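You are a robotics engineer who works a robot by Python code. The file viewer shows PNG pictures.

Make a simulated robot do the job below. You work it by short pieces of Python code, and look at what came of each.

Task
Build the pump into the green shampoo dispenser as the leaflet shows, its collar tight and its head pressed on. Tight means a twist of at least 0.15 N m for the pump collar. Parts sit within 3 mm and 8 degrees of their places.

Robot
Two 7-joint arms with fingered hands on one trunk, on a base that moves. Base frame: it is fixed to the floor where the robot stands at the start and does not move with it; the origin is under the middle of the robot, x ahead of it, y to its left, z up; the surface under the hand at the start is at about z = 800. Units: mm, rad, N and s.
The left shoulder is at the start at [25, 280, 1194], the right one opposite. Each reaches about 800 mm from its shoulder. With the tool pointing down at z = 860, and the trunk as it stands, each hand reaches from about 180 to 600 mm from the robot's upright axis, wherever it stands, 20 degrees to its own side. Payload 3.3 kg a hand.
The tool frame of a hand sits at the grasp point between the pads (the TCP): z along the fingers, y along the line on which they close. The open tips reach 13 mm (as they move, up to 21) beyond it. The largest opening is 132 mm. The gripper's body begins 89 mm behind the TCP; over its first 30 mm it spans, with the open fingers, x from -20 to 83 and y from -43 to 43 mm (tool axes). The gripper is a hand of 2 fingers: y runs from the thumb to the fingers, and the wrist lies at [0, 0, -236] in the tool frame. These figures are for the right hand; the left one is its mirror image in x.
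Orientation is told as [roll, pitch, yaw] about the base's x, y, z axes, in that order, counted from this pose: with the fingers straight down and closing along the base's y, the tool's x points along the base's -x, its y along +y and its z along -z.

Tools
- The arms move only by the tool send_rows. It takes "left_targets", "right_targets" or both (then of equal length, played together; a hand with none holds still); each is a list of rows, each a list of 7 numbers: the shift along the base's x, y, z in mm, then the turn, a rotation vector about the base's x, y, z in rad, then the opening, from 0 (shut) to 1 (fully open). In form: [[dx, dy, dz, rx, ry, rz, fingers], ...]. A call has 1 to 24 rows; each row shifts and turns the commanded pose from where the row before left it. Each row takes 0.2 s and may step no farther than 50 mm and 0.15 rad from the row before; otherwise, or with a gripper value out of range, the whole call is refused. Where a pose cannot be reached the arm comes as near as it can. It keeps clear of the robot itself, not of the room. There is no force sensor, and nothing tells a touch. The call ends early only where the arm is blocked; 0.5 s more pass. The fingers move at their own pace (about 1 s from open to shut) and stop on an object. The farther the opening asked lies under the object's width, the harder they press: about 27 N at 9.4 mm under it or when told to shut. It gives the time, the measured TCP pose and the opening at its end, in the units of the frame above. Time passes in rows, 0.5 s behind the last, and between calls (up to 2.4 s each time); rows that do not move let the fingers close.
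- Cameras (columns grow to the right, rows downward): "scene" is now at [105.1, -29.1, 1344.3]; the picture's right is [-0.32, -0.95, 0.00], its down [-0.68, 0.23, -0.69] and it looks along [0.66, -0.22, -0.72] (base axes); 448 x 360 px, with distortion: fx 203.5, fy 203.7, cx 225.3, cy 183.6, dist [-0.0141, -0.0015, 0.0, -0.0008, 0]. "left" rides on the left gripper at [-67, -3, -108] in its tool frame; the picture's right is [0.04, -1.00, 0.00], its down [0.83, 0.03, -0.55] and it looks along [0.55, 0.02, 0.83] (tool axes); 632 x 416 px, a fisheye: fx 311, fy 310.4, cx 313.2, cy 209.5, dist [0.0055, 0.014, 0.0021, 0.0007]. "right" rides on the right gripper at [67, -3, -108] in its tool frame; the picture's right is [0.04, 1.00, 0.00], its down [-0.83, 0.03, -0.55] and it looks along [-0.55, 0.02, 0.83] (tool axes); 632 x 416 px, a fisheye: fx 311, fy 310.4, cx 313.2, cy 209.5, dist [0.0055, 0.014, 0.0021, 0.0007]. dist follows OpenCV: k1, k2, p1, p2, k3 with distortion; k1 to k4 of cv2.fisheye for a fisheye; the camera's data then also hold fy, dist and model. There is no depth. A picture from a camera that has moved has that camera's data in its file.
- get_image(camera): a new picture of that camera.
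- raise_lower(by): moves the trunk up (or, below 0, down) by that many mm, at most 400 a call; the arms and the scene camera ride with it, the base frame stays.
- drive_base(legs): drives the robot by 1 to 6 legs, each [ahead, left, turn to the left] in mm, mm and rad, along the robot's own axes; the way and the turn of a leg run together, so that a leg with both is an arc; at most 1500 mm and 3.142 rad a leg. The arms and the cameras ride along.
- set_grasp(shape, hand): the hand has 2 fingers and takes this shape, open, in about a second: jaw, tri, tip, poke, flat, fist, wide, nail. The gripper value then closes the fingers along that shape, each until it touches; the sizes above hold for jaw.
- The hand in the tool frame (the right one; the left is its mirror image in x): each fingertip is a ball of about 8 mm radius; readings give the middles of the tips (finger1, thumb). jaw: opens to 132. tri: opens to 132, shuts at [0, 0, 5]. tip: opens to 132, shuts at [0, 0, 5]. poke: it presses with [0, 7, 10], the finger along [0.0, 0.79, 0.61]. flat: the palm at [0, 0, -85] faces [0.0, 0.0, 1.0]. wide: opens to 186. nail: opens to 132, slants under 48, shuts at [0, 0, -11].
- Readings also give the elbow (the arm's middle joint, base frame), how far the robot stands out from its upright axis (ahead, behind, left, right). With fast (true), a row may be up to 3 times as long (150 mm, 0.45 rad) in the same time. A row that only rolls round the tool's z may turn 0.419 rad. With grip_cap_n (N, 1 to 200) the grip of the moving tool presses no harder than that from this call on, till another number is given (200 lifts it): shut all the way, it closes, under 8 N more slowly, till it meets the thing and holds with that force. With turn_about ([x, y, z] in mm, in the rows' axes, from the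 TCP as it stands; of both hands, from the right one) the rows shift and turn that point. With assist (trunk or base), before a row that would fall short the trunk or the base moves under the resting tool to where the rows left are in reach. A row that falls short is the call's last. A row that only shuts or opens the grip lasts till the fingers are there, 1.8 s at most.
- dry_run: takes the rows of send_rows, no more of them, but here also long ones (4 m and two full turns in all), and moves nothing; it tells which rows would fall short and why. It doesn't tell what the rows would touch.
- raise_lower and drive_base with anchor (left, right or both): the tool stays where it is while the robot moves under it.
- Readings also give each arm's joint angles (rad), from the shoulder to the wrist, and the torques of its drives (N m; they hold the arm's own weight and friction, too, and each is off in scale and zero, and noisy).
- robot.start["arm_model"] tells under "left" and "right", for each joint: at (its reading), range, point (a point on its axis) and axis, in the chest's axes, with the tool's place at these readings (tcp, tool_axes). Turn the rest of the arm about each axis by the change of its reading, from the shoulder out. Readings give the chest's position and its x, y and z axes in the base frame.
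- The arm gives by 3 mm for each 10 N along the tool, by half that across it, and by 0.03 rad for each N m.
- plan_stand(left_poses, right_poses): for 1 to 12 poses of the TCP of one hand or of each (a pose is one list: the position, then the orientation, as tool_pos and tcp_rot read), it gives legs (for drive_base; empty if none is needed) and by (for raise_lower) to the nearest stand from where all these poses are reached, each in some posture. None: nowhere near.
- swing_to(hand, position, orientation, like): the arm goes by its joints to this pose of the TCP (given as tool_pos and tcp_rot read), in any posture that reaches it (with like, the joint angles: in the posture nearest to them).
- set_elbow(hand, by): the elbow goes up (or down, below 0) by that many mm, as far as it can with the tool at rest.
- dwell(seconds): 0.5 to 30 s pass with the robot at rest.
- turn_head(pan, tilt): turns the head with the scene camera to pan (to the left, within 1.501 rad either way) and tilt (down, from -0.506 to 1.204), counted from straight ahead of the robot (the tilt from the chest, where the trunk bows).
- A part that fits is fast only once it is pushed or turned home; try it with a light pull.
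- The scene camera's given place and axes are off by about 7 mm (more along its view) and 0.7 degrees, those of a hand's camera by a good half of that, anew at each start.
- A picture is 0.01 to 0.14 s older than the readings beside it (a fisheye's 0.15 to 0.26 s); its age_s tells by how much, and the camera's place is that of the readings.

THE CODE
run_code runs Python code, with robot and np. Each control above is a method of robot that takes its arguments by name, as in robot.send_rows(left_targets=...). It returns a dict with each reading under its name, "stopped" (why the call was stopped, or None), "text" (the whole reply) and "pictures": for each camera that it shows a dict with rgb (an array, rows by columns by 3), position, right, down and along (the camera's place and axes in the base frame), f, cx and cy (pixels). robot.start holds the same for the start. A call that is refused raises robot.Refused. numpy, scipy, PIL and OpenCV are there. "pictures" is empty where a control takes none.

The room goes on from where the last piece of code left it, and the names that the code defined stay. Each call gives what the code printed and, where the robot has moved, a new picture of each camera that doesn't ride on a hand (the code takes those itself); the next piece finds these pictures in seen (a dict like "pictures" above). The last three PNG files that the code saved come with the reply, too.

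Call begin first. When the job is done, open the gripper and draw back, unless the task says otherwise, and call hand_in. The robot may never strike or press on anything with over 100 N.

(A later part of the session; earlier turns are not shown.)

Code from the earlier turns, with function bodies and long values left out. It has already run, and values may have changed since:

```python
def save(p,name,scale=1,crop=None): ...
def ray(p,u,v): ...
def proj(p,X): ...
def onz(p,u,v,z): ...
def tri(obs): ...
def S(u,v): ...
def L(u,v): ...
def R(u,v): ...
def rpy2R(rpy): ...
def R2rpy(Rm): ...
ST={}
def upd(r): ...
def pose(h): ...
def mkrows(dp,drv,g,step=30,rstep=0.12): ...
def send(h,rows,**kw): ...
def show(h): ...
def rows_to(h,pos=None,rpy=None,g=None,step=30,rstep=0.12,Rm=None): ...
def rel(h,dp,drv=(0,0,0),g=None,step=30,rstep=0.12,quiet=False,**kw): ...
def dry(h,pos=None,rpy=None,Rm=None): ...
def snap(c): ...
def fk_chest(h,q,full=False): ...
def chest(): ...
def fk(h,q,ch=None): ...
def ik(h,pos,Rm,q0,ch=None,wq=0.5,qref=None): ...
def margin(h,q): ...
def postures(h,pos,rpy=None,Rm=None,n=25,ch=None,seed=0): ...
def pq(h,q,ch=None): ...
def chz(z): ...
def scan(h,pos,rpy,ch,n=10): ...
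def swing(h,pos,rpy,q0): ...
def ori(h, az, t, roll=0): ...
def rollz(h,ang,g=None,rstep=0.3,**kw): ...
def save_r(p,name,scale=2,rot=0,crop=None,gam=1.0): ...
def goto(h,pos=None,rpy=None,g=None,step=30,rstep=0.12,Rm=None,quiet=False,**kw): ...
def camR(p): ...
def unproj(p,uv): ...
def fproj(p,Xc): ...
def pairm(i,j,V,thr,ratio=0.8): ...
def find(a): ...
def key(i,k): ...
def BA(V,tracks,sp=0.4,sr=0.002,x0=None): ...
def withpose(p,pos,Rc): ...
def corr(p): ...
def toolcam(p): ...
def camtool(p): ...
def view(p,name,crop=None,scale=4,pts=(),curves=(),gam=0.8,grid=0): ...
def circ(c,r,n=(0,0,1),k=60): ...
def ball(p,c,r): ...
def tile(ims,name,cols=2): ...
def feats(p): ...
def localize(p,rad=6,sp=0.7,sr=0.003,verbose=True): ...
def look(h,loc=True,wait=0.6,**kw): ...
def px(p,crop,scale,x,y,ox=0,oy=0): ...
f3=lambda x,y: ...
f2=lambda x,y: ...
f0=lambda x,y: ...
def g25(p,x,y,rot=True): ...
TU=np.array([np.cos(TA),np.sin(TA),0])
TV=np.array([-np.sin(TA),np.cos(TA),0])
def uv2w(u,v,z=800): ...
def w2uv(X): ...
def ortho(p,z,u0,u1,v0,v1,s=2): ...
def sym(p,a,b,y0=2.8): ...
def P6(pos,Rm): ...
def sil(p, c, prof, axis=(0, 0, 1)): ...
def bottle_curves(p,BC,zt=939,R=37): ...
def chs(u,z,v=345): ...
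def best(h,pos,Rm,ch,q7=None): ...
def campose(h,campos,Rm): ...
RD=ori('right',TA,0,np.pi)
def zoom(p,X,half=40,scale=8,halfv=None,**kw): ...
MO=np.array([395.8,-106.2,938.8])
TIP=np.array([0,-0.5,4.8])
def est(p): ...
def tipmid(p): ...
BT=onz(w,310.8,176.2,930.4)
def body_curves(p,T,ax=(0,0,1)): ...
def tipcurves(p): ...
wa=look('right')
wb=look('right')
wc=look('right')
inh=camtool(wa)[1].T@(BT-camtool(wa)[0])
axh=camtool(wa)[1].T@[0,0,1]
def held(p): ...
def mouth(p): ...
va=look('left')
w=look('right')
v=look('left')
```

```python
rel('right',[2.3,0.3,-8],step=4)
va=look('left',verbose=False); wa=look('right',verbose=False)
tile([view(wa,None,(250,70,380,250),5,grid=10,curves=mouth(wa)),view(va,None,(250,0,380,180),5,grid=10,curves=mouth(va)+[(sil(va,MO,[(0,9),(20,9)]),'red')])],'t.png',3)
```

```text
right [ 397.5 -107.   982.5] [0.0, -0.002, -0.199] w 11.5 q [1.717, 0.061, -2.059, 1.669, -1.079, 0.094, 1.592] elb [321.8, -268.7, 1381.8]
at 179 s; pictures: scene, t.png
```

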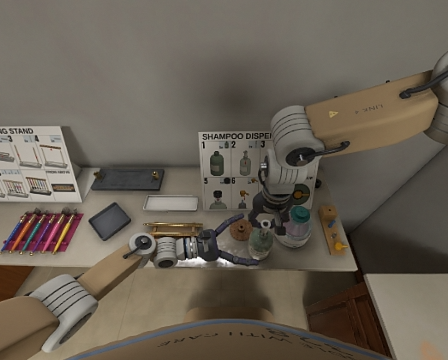

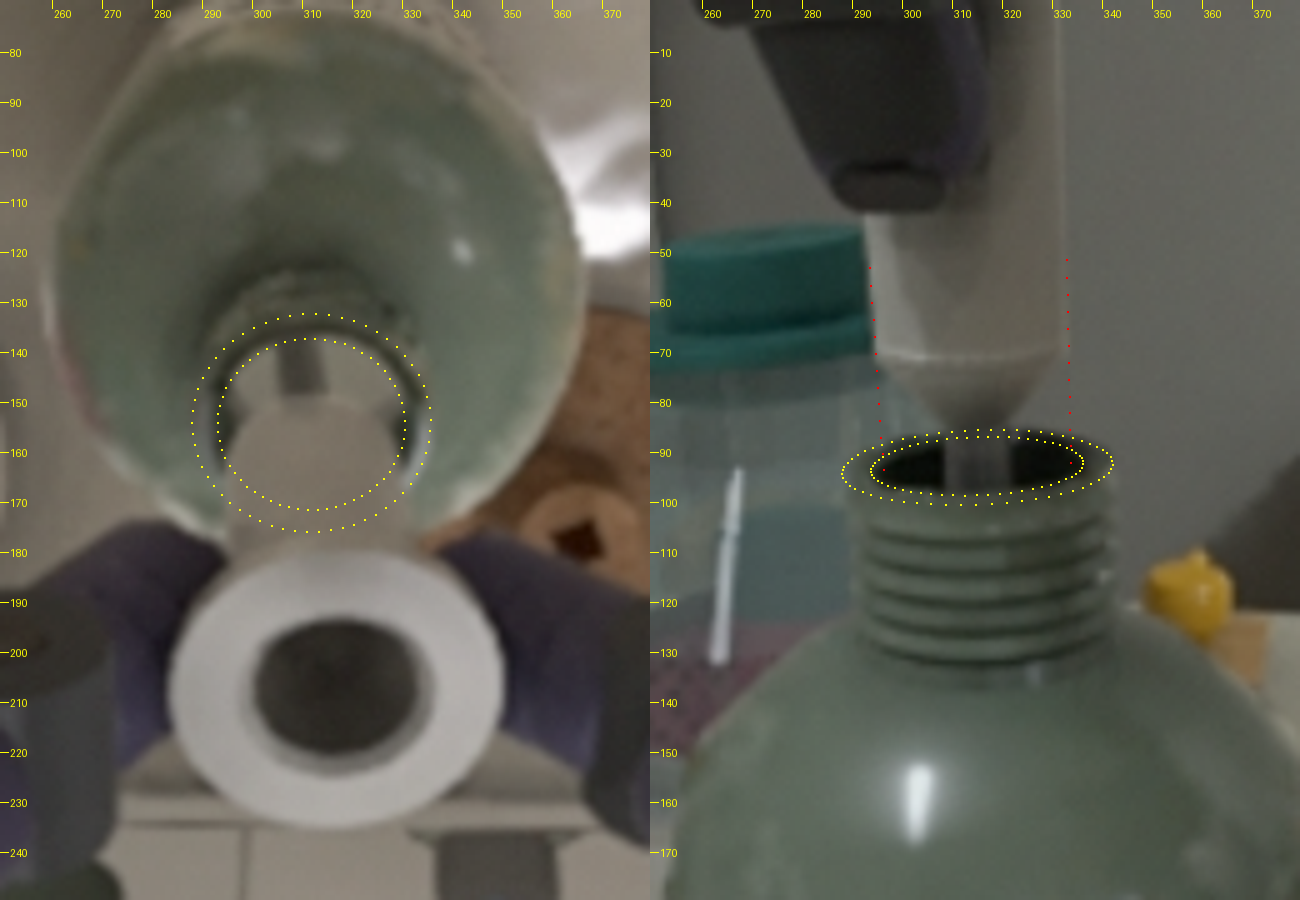

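```python
rel('right',[-0.5,0,-13],step=4,grip_cap_n=8)
va=look('left',verbose=False); wa=look('right',verbose=False)
rel('right',[-0.2,-0.7,-14],step=4); print(ST['right_joint torques'],ST['right_fingertips'])
vb=look('left',verbose=False); wb=look('right',verbose=False)
tile([view(x,None,(250,120,380,250) if x['cam']=='right' else (250,0,380,130),5,grid=10,curves=mouth(x)) for x in (wa,va,wb,vb)],'t.png',2)
```

```text
right [ 398.4 -106.5  969.1] [0.001, 0.0, -0.199] w 11.9 q [1.686, 0.054, -2.075, 1.648, -1.065, 0.072, 1.581] elb [318.3, -266.4, 1373.4]
right [ 397.3 -107.5  955.1] [0.0, 0.0, -0.199] w 13.7 q [1.653, 0.047, -2.093, 1.623, -1.049, 0.049, 1.566] elb [320.2, -266.4, 1360.7]
[14.18, 0.34, 4.36, -0.47, 0.02, 0.02, 0.05] [[0.0, 15.0, 5.6], [1.0, -14.8, 5.1]]
at 184 s; pictures: scene, t.png
```

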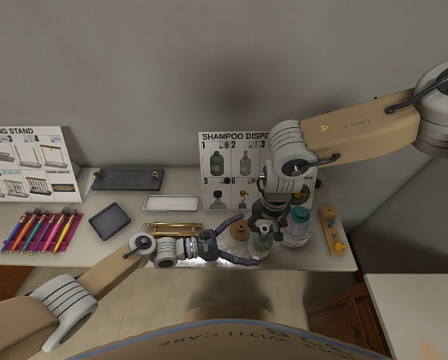

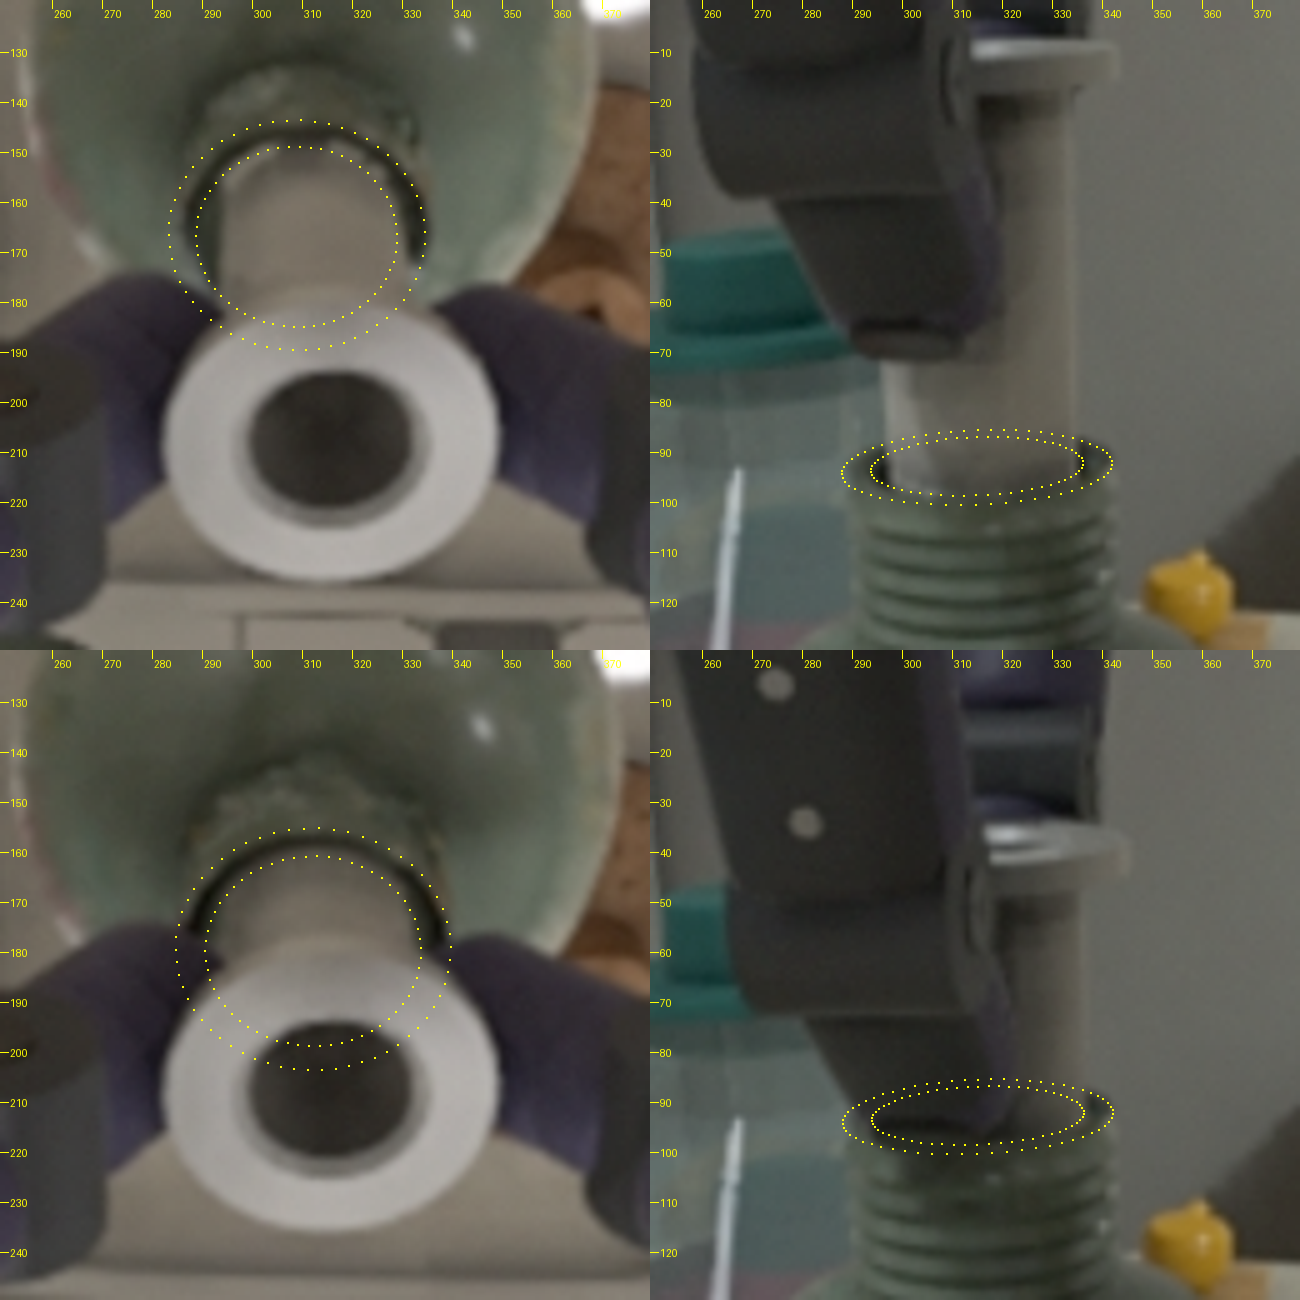

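```python
send('right',[[0,0,0,0,0,0,g] for g in (0.10,0.13,0.15,0.17,0.19,0.21,0.23,0.26,0.3,0.33)])
rel('right',[0,0,25],step=10)
v=look('left'); w=look('right')
tile([zoom(x,MO,50,7,curves=mouth(x)) for x in (w,v)],'t.png',2)
```

```text
right [ 397.5 -108.   980.4] [0.001, -0.002, -0.199] w 43.6 q [1.709, 0.068, -2.049, 1.672, -1.089, 0.084, 1.59] elb [321.1, -272.6, 1379.0]
loc left 83 inl 69 med 0.5 [-0.7  2.2 -1.4 -1.6  0.4 -1.9]
loc right 63 inl 51 med 0.29 [-0.4 -0.3  0.9  0.4 -1.7 -0.5]
at 189 s; pictures: scene, t.png
```

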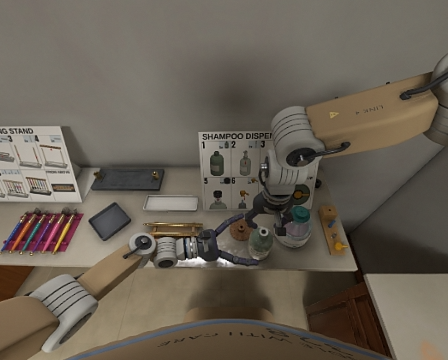

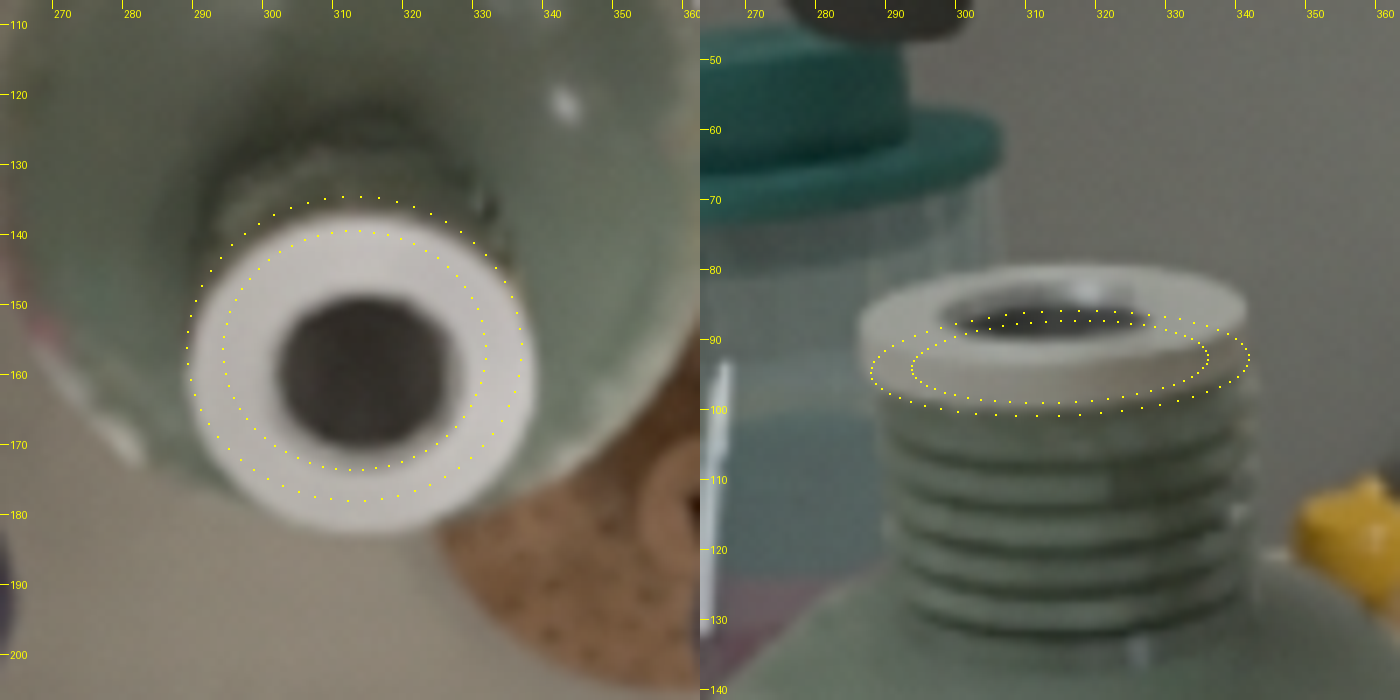

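```python
def zp(p,x,y,ox=0,oy=0): return px(p,p['crop'],p['sc'],x,y,ox,oy)
X,res=tri([zp(w,363,374),zp(v,1052,311,700)]); print(X,res); BO=X
ST_=np.array([384.4,-377.6,827])
goto('right',[397,-107,1010],Rm=RD,g=0.25)
goto('right',ST_+[0,0,185],Rm=RD)
goto('right',ST_+[0,0,60]-40*TU,Rm=RD)
wa=look('right')
goto('right',ST_+[0,0,30],Rm=RD)
w=look('right')
def spring_curves(p,T,ax=(0,0,1),L=18): ax=np.array(ax,float); return [circ(T,5.5,ax,30),(circ(T-ax*L,5.5,ax,30),'cyan')]
tile([zoom(x,ST_+[0,0,-5],35,10,curves=spring_curves(x,ST_)) for x in (wa,w)],'t.png',2); view(wa,'r.png',(200,60,430,330),4)
```

```text
[ 396.1 -105.6  942.5] [0.1, 0.1]
right [ 395.5 -105.3 1010.9] [0.002, -0.002, -0.209] w 35.7 q [1.772, 0.084, -1.997, 1.719, -1.138, 0.133, 1.627] elb [315.7, -272.0, 1397.6]
right [ 383.7 -380.9 1009.1] [0.0, -0.001, -0.208] w 32.8 q [1.854, 0.773, -2.217, 1.679, -1.107, 0.147, 0.88] elb [211.3, -446.3, 1401.2]
right [ 348.1 -367.2  889.2] [-0.003, 0.004, -0.204] w 32.8 q [1.466, 0.791, -2.119, 1.613, -0.953, -0.101, 0.812] elb [209.7, -449.0, 1314.8]
loc right 43 inl 38 med 0.5 [ 0.8  0.6  0.4 -2.  -0.3  0.5]
right [ 382.8 -377.5  856.5] [-0.001, 0.004, -0.204] w 32.8 q [1.375, 0.663, -2.121, 1.316, -0.885, 0.005, 0.698] elb [233.3, -423.4, 1290.6]
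loc: few 7
at 196 s; pictures: scene, t.png, r.png
```

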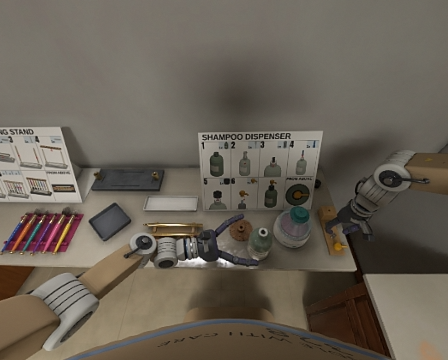

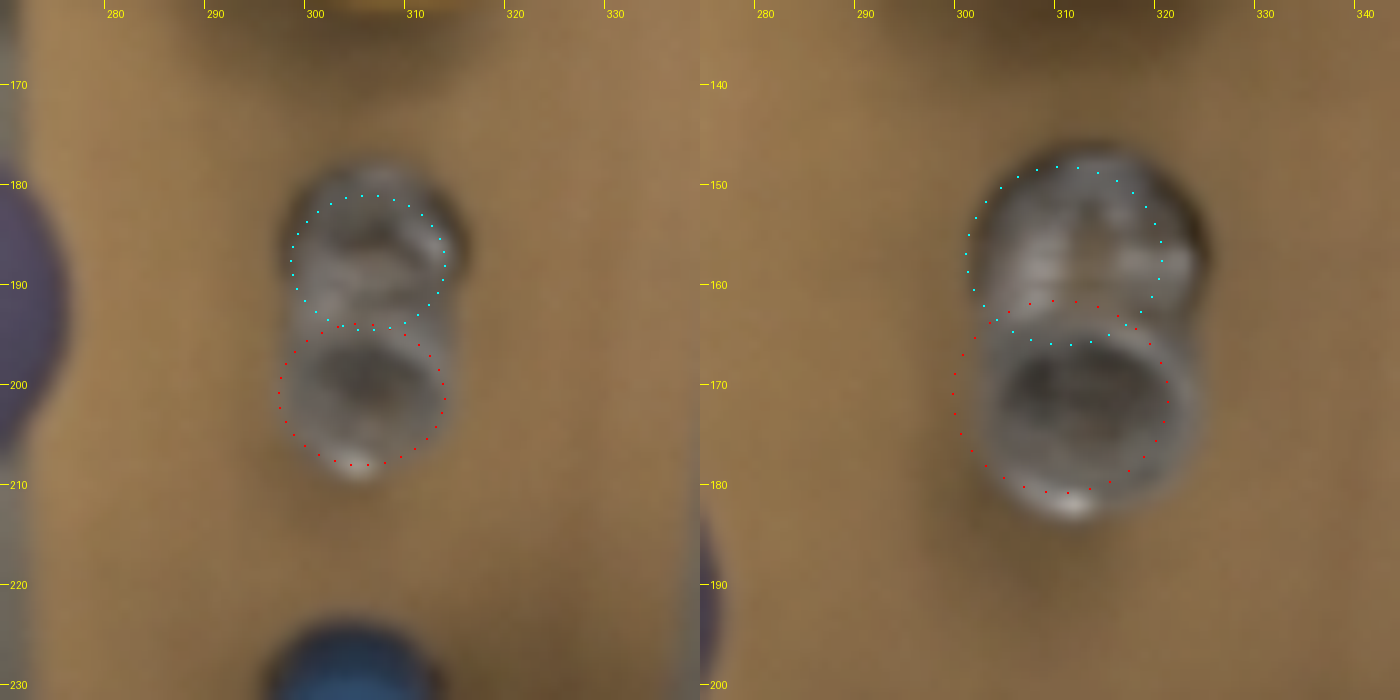

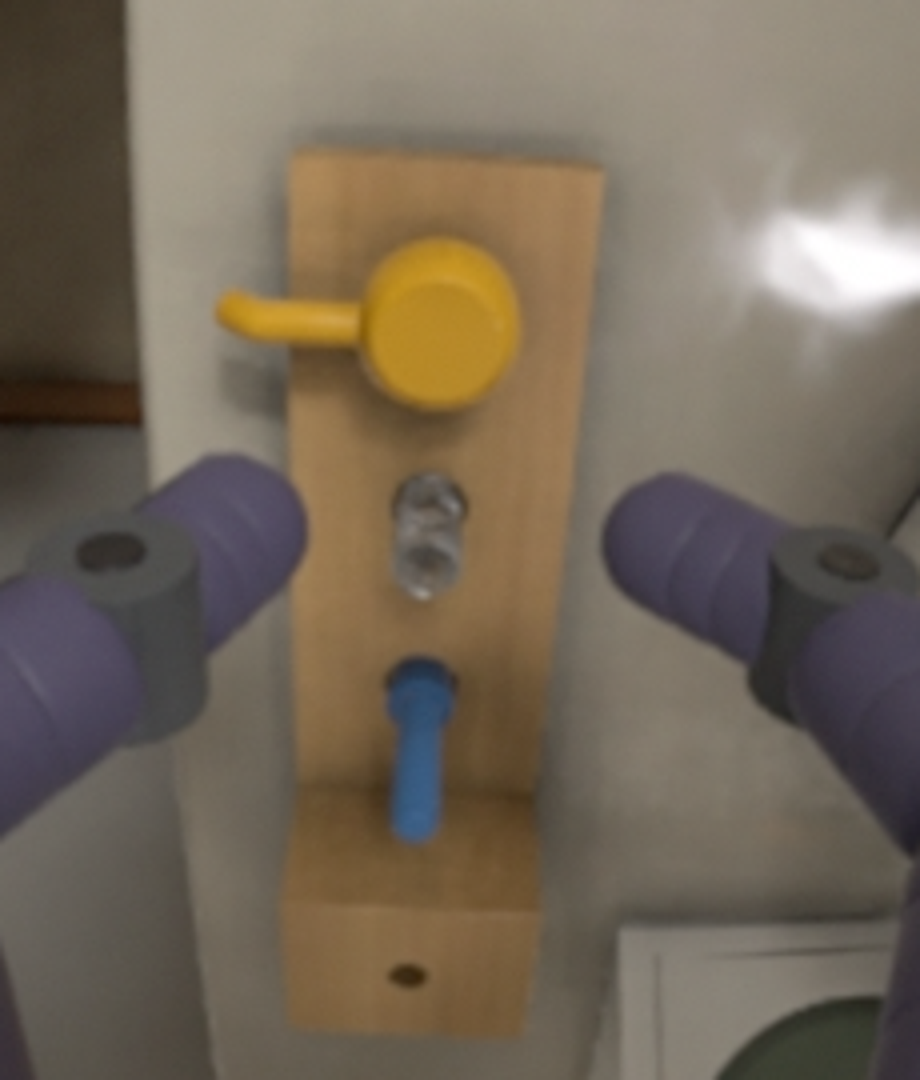

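```python
def tipc(p): a_,Rr=camtool(p); return a_+Rr@TIP
TIP=np.array([0,0.2,4.8])
Tg=onz(w,313.5,173,827.5); d=Tg+[0,0,-6]-tipc(w); print(d)
rel('right',d+[0,0,3],step=8,g=0.19)
w=look('right'); print(tipc(w),tipmid(w))
T0=tipc(w); T0[2]=827.5
zoom(w,T0,60,8,halfv=45,curves=spring_curves(w,T0,L=20)+tipcurves(w)).save('t.png')
```

```text
[  1.8   0.5 -30.6]
right [ 384.4 -375.9  830.4] [-0.001, 0.002, -0.204] w 23.9 q [1.3, 0.611, -2.124, 1.204, -0.829, 0.019, 0.667] elb [235.2, -410.5, 1274.3]
loc: few 2
[ 384.9 -375.6  825.5] [ 384.9 -375.6  825.5]
at 198 s; pictures: scene, t.png
```

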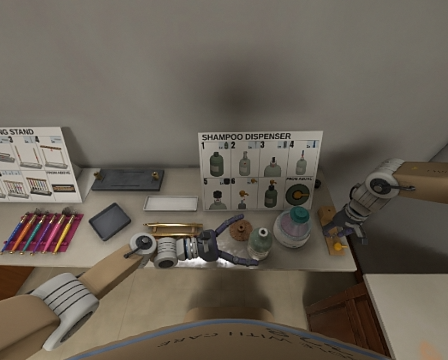

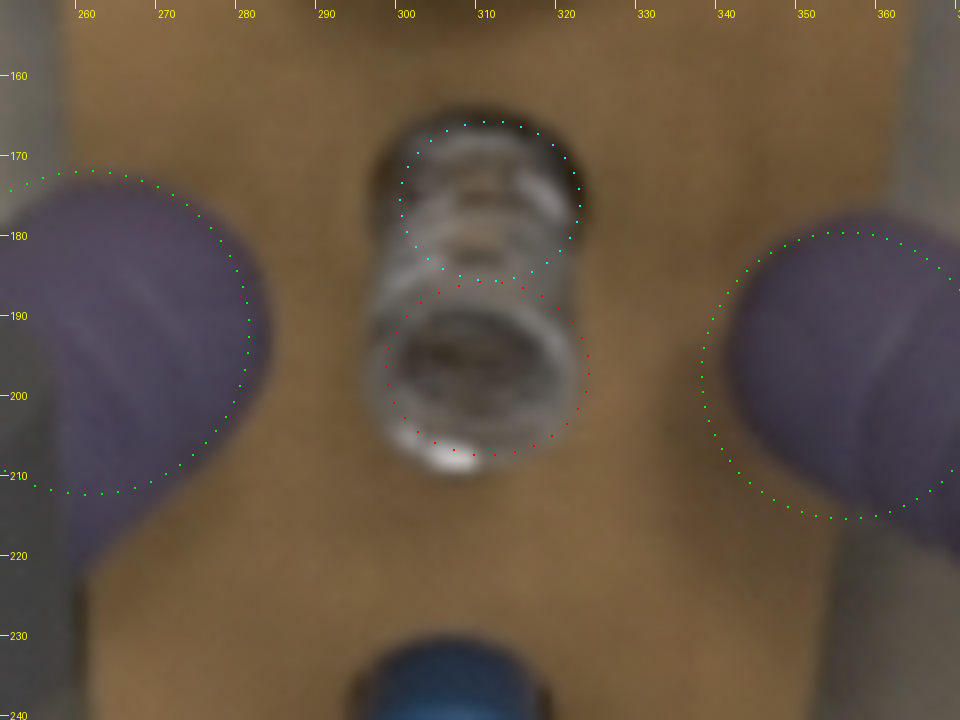

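```python
rel('right',-1.5*TV+0.3*TU+[0,0,-4],step=4)
wa=look('right',loc=False); print(tipc(wa))
rel('right',[0,0,0],g=0,grip_cap_n=4); print(ST['right_fingertips'])
wb=look('right',loc=False)
rel('right',[0,0,16],step=3)
wc=look('right',loc=False)
tile([view(x,None,(260,150,370,240),5.5,grid=10) for x in (wa,wb,wc)],'t.png',3)
```

```text
right [ 386.2 -378.5  826.2] [-0.003, 0.002, -0.204] w 23.9 q [1.288, 0.604, -2.126, 1.182, -0.822, 0.026, 0.656] elb [237.9, -410.1, 1269.8]
[ 384.8 -377.4  820.8]
right [ 386.3 -378.6  826.2] [-0.003, 0.002, -0.204] w 5.9 q [1.288, 0.604, -2.126, 1.182, -0.82, 0.026, 0.658] elb [237.9, -410.1, 1269.8]
[[0.0, 12.1, 6.1], [0.8, -11.4, 4.9]]
right [ 385.4 -377.3  842.3] [0.0, 0.001, -0.203] w 4.7 q [1.33, 0.635, -2.114, 1.248, -0.859, 0.01, 0.672] elb [234.2, -417.2, 1283.8]
at 203 s; pictures: scene, t.png
```

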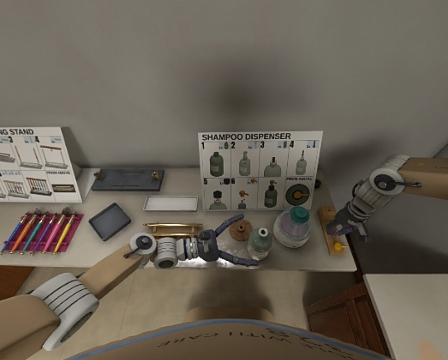

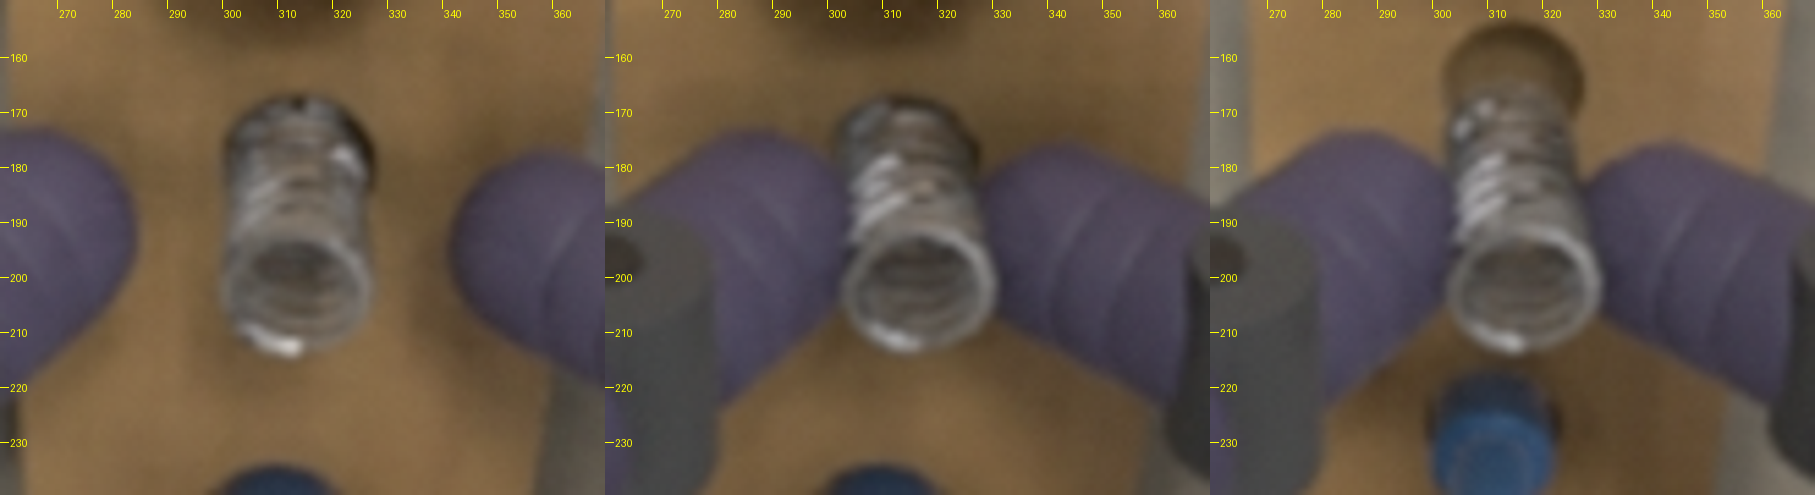

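```python
goto('right',[384,-377,1010],Rm=RD,step=25)
goto('right',[BO[0],BO[1],1010],Rm=RD,step=25)
rel('right',np.array([BO[0],BO[1],974])-pose('right')[0],step=10)
w=look('right'); v=look('left')
def bore(p): return [(circ(BO,13.2),'yellow'),(circ(BO,7.2,k=40),'yellow')]
tile([view(w,None,(270,135,360,225),8,grid=10,curves=bore(w)),view(v,None,(270,15,360,105),8,grid=10,curves=bore(v)+[sil(v,BO,[(0,5.8),(30,5.8)])])],'t.png')
```

```text
right [ 384.3 -378.4 1009.9] [-0.002, 0.001, -0.203] w 5.2 q [1.754, 0.817, -2.03, 1.66, -1.234, 0.091, 0.829] elb [203.8, -454.9, 1384.0]
right [ 396.5 -103.8 1010.8] [0.003, 0.003, -0.202] w 5.3 q [1.688, 0.106, -1.897, 1.689, -1.241, 0.073, 1.576] elb [317.1, -280.8, 1375.7]
right [ 395.4 -106.3  974.1] [0.001, -0.005, -0.214] w 5.3 q [1.607, 0.096, -1.944, 1.642, -1.197, -0.002, 1.55] elb [316.9, -278.9, 1351.0]
loc right 61 inl 53 med 0.33 [-1.   1.  -0.6 -2.  -2.8  0.5]
loc left 68 inl 58 med 0.5 [-0.6  2.3 -1.1 -1.7 -0.5 -1.6]
at 211 s; pictures: scene, t.png
```

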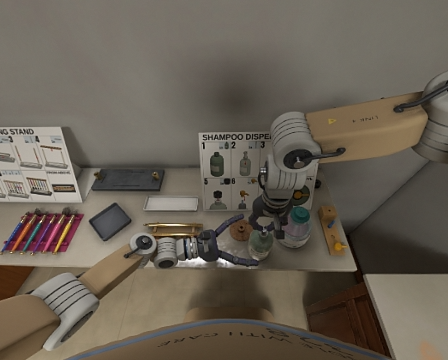

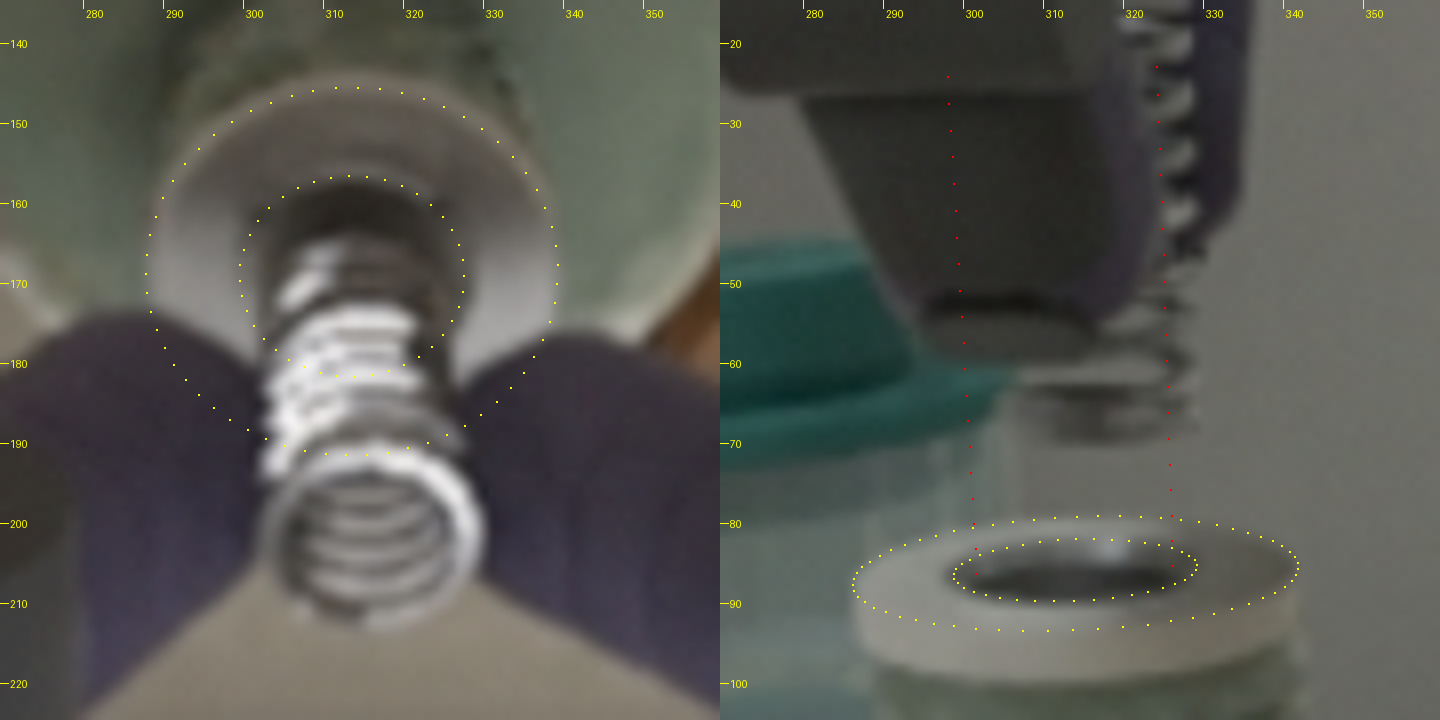

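```python
def both(curves=None,wc=(270,135,360,225),vc=(270,15,360,105),sc=8,name='t.png',r=5.8):
    global w,v
    w=look('right',verbose=False); v=look('left',verbose=False)
    c=curves or bore
    ims=[view(w,None,wc,sc,grid=10,curves=c(w)),view(v,None,vc,sc,grid=10,curves=c(v)+[sil(v,BO,[(0,r),(40,r)])])]
    tile(ims,name); return ims
rel('right',1.4*TU+[0,0,-6],step=3)
both()
```

```text
right [ 396.5 -106.9  967.7] [0.003, -0.003, -0.212] w 5.3 q [1.592, 0.091, -1.953, 1.618, -1.187, -0.007, 1.531] elb [316.9, -276.8, 1348.7]
at 213 s; pictures: scene, t.png
```

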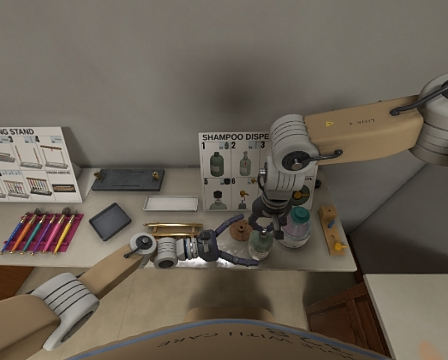

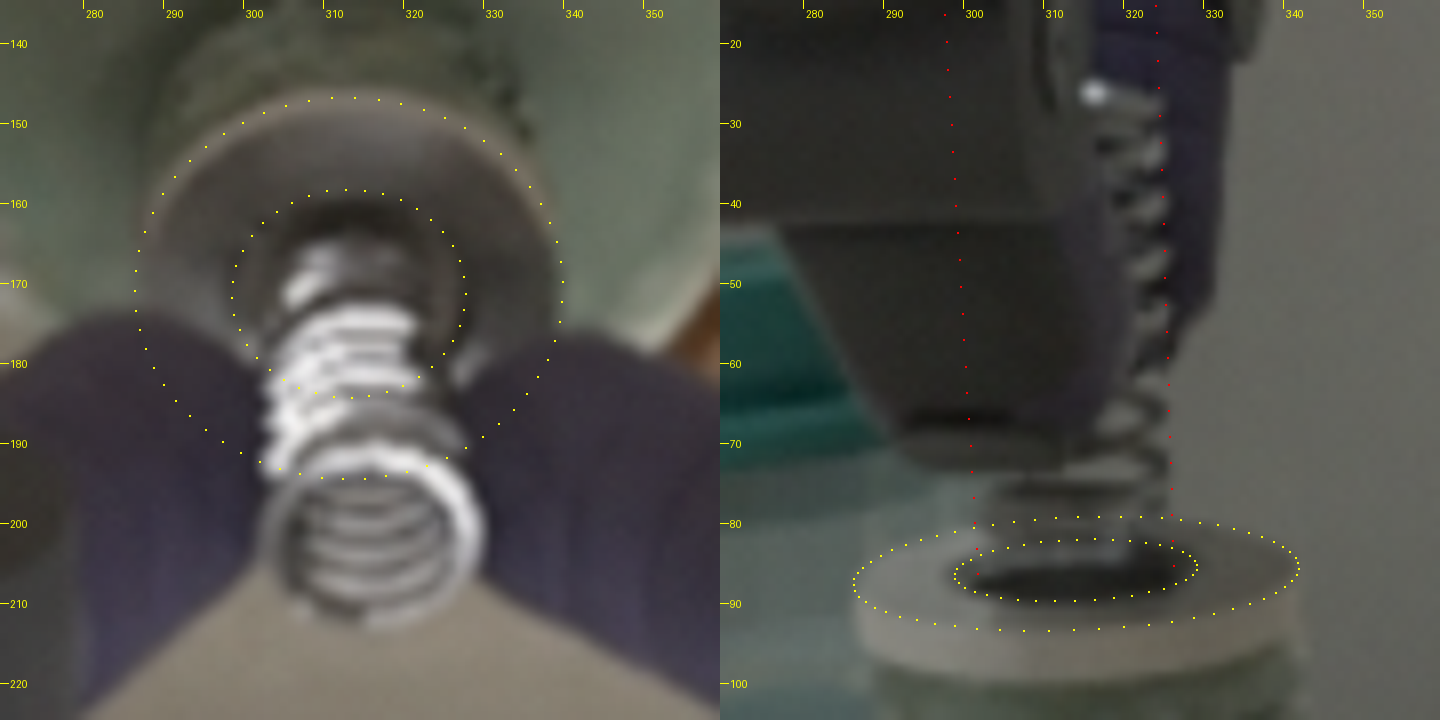

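```python
rel('right',-0.4*TV+[0,0,-5],step=2)
ia=both()
rel('right',[0,0,-5],step=2)
ib=both(); tile(ia+ib,'t.png')
```

```text
right [ 397.2 -107.2  961.4] [0.001, -0.005, -0.214] w 5.3 q [1.581, 0.091, -1.96, 1.609, -1.178, -0.016, 1.525] elb [319.1, -278.3, 1344.4]
right [ 397.8 -108.   957.3] [0.003, -0.005, -0.214] w 5.5 q [1.571, 0.089, -1.965, 1.6, -1.173, -0.021, 1.517] elb [320.2, -277.4, 1344.5]
at 217 s; pictures: scene, t.png
```

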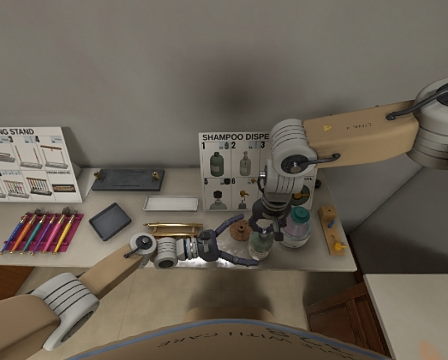

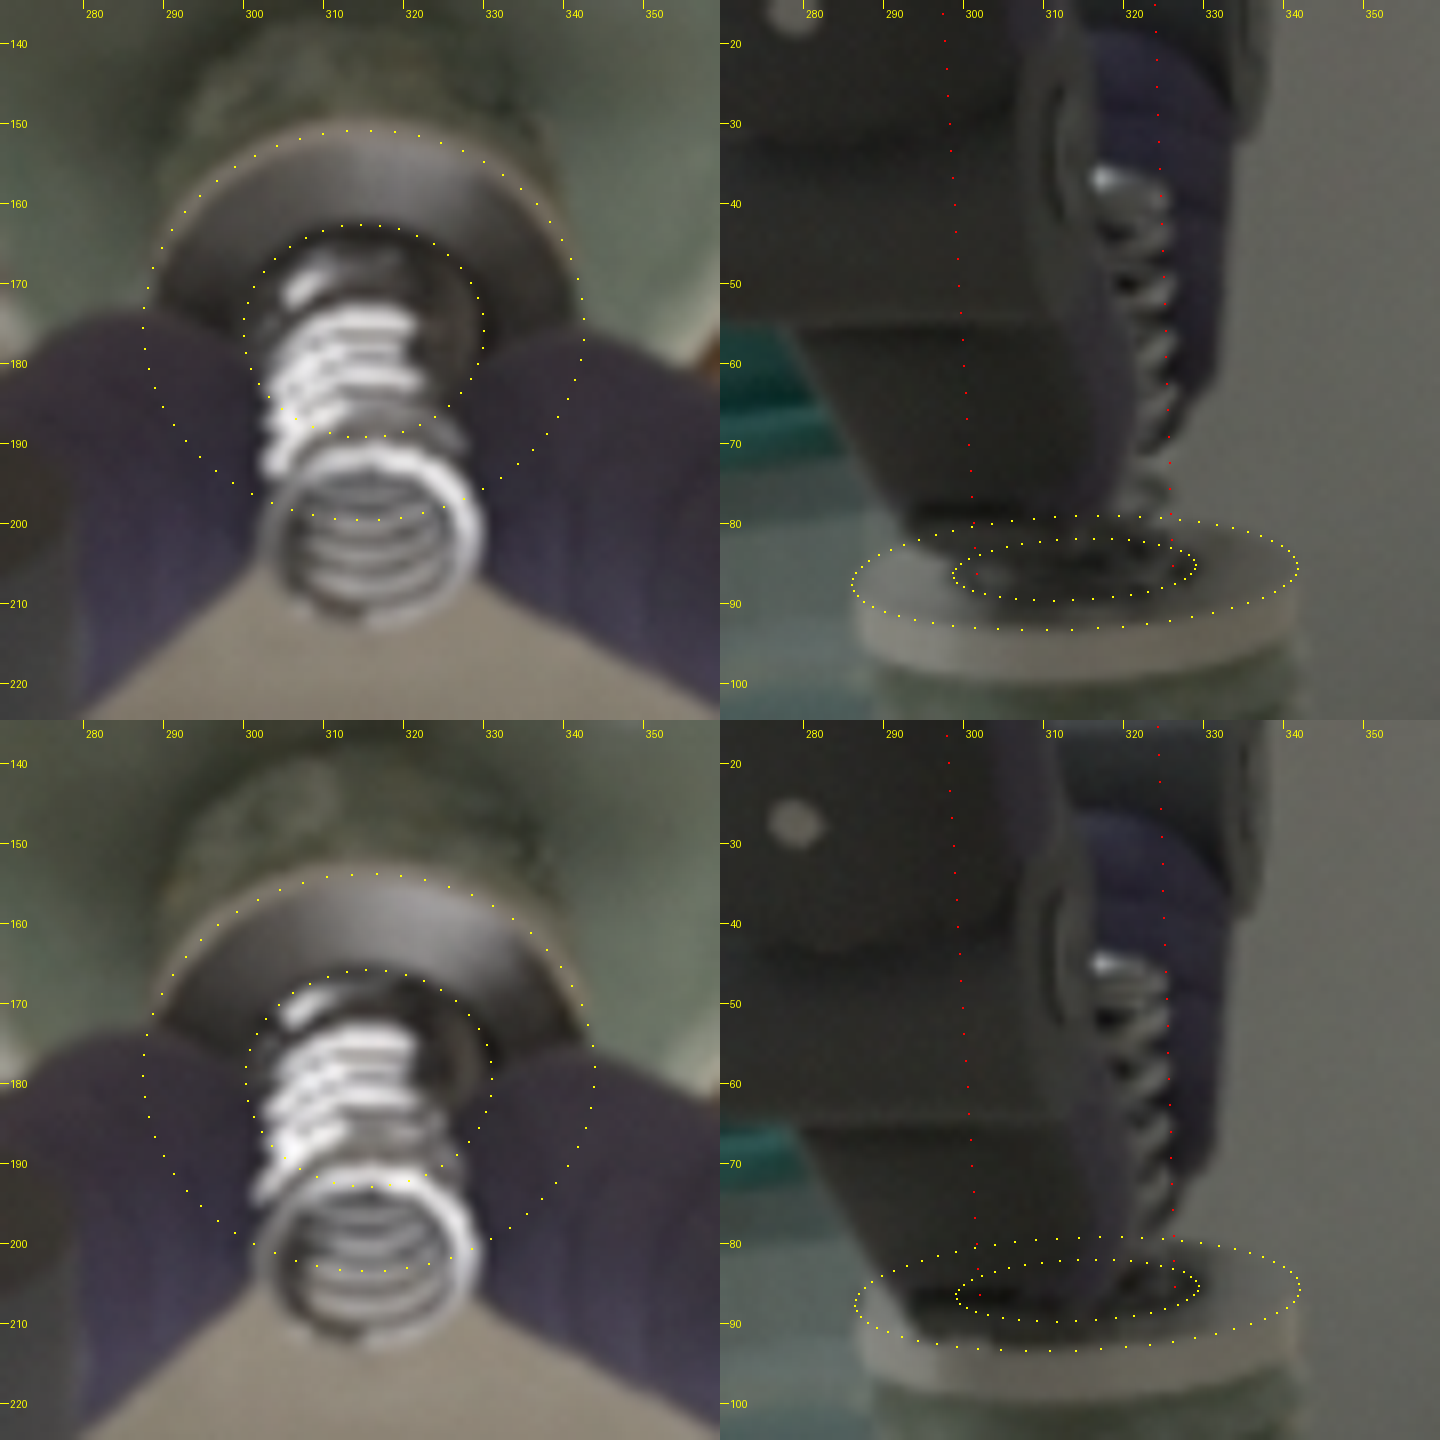

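```python
send('right',[[0,0,0.3,0,0,0,g] for g in (0.06,0.09,0.12,0.16,0.2)])
rel('right',[0,0,22],step=8)
ia=both()
rel('right',55*TU+[0,0,-3],step=15,g=0.4)
w=look('right'); ia.append(zoom(w,BO,45,8,curves=bore(w))); tile(ia,'t.png',3)
```

```text
right [ 397.8 -107.5  980.9] [0.003, -0.005, -0.212] w 25.6 q [1.616, 0.105, -1.929, 1.646, -1.211, 0.009, 1.546] elb [316.8, -281.5, 1356.8]
right [ 452.  -118.2  978. ] [0.003, -0.003, -0.212] w 51.2 q [1.632, 0.028, -2.009, 1.335, -1.152, 0.148, 1.335] elb [319.0, -260.8, 1357.4]
loc right 72 inl 61 med 0.38 [-1.2  0.5  0.2  0.6 -2.6  0.1]
at 223 s; pictures: scene
```

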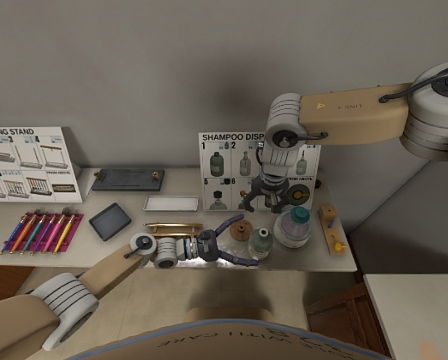

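```python
tile(ia,'t.png',2)
```

```text
at 223 s; pictures: t.png
```

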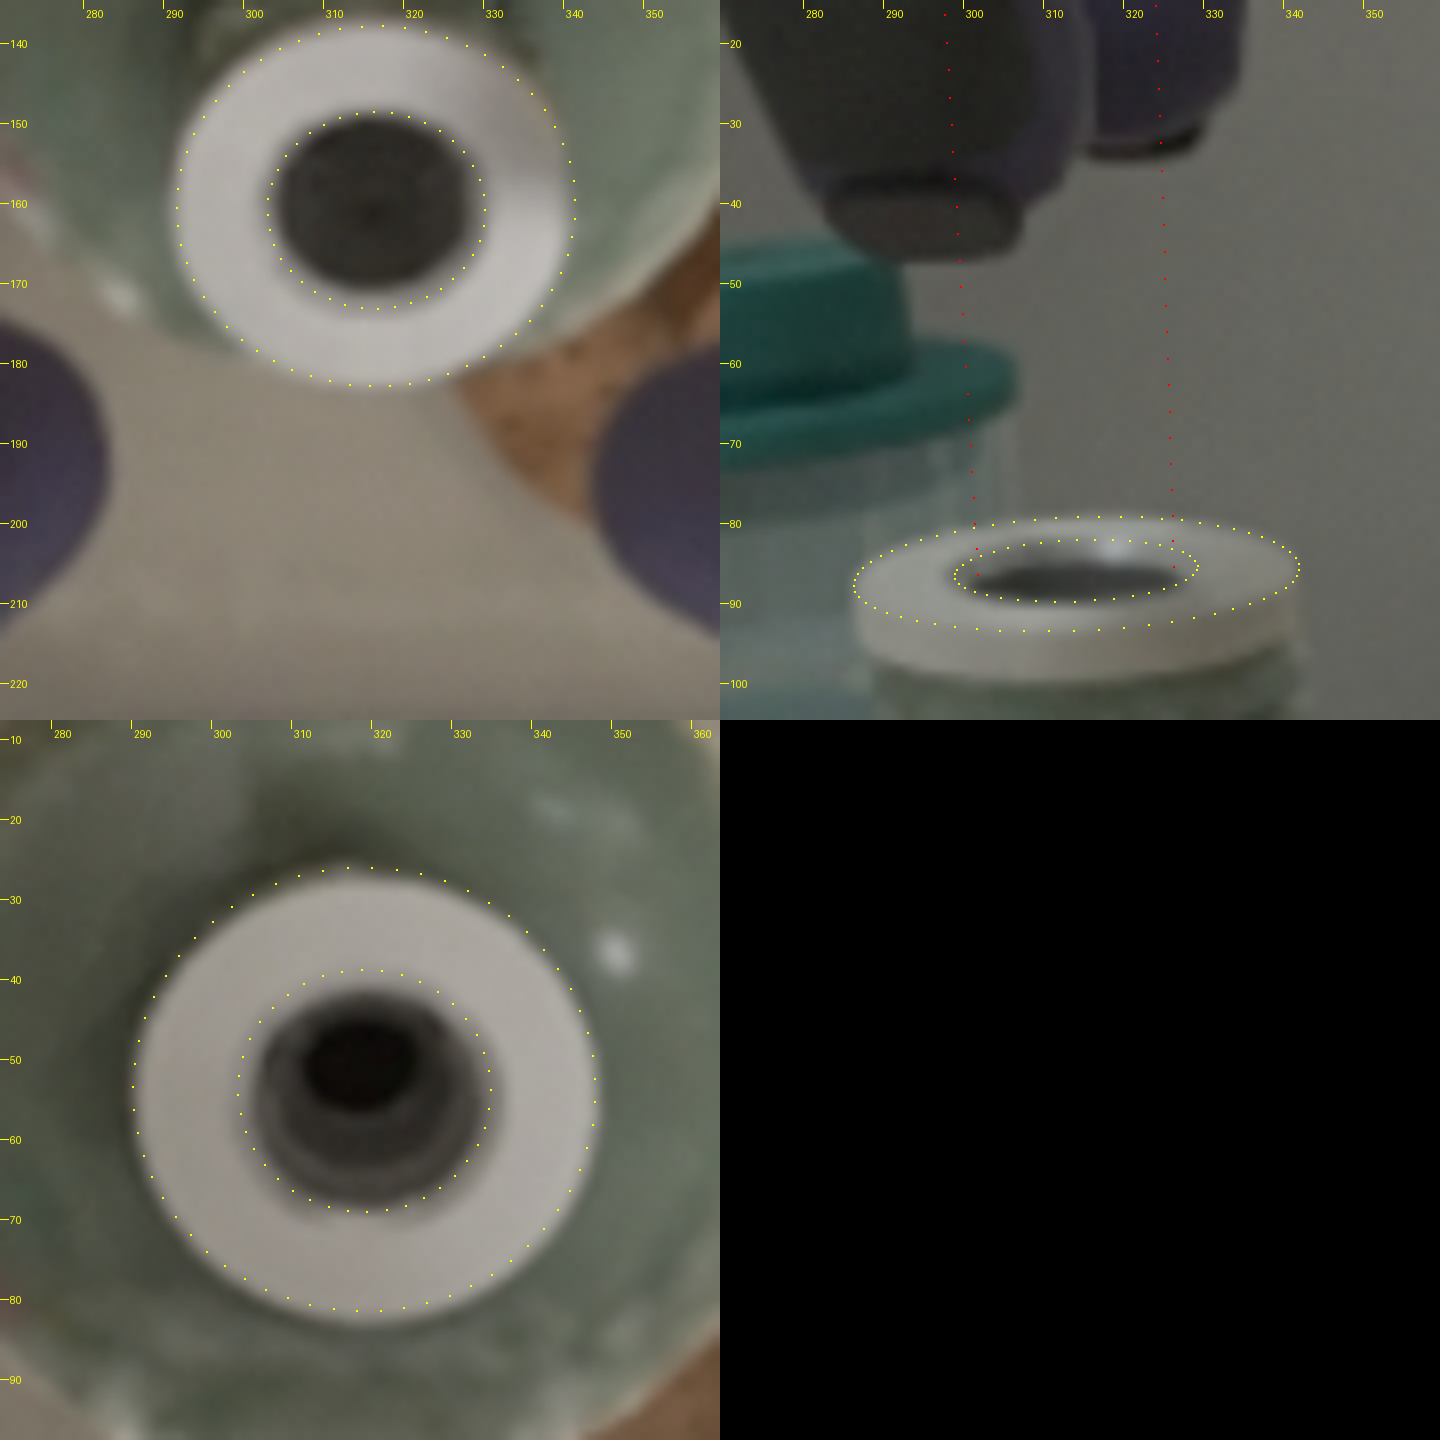

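```python
PT=np.array([425.4,-386,845])
goto('right',[440,-125,1010],Rm=RD,g=0.2)
goto('right',PT+[0,0,165],Rm=RD)
goto('right',PT+[0,0,55]-45*TU,Rm=RD)
wa=look('right')
goto('right',PT+[0,0,24],Rm=RD)
w=look('right')
def piston_curves(p,T,ax=(0,0,1)): ax=np.array(ax,float); return [circ(T,4,ax,24),sil(p,T,[(0,4),(-30,4)],ax),(circ(T-ax*32,6,ax,30),'cyan')]
tile([zoom(x,PT+[0,0,-15],35,10,curves=piston_curves(x,PT)) for x in (wa,w)],'t.png',2)
```

```text
right [ 439.1 -124.9 1008. ] [0.003, 0.001, -0.202] w 24.0 q [1.698, 0.093, -1.951, 1.473, -1.211, 0.157, 1.384] elb [317.2, -280.0, 1379.9]
right [ 424.5 -384.6 1009.8] [-0.003, 0.003, -0.202] w 24.8 q [1.789, 0.668, -2.164, 1.436, -1.138, 0.223, 0.764] elb [236.1, -425.5, 1392.0]
right [ 380.3 -377.5  900.4] [-0.003, -0.001, -0.212] w 24.8 q [1.517, 0.714, -2.169, 1.477, -0.934, 0.009, 0.787] elb [226.9, -433.3, 1330.4]
loc right 30 inl 27 med 0.46 [-0.4  0.1  0.6 -0.1 -2.4 -1.5]
right [ 427.  -386.4  870. ] [0.0, 0.001, -0.2] w 24.8 q [1.408, 0.531, -2.183, 1.079, -0.88, 0.175, 0.654] elb [257.3, -393.3, 1296.3]
loc right 14 inl 12 med 0.65 [-0.1 -0.   0.3  1.5 -0.7  2.1]
at 230 s; pictures: scene, t.png
```

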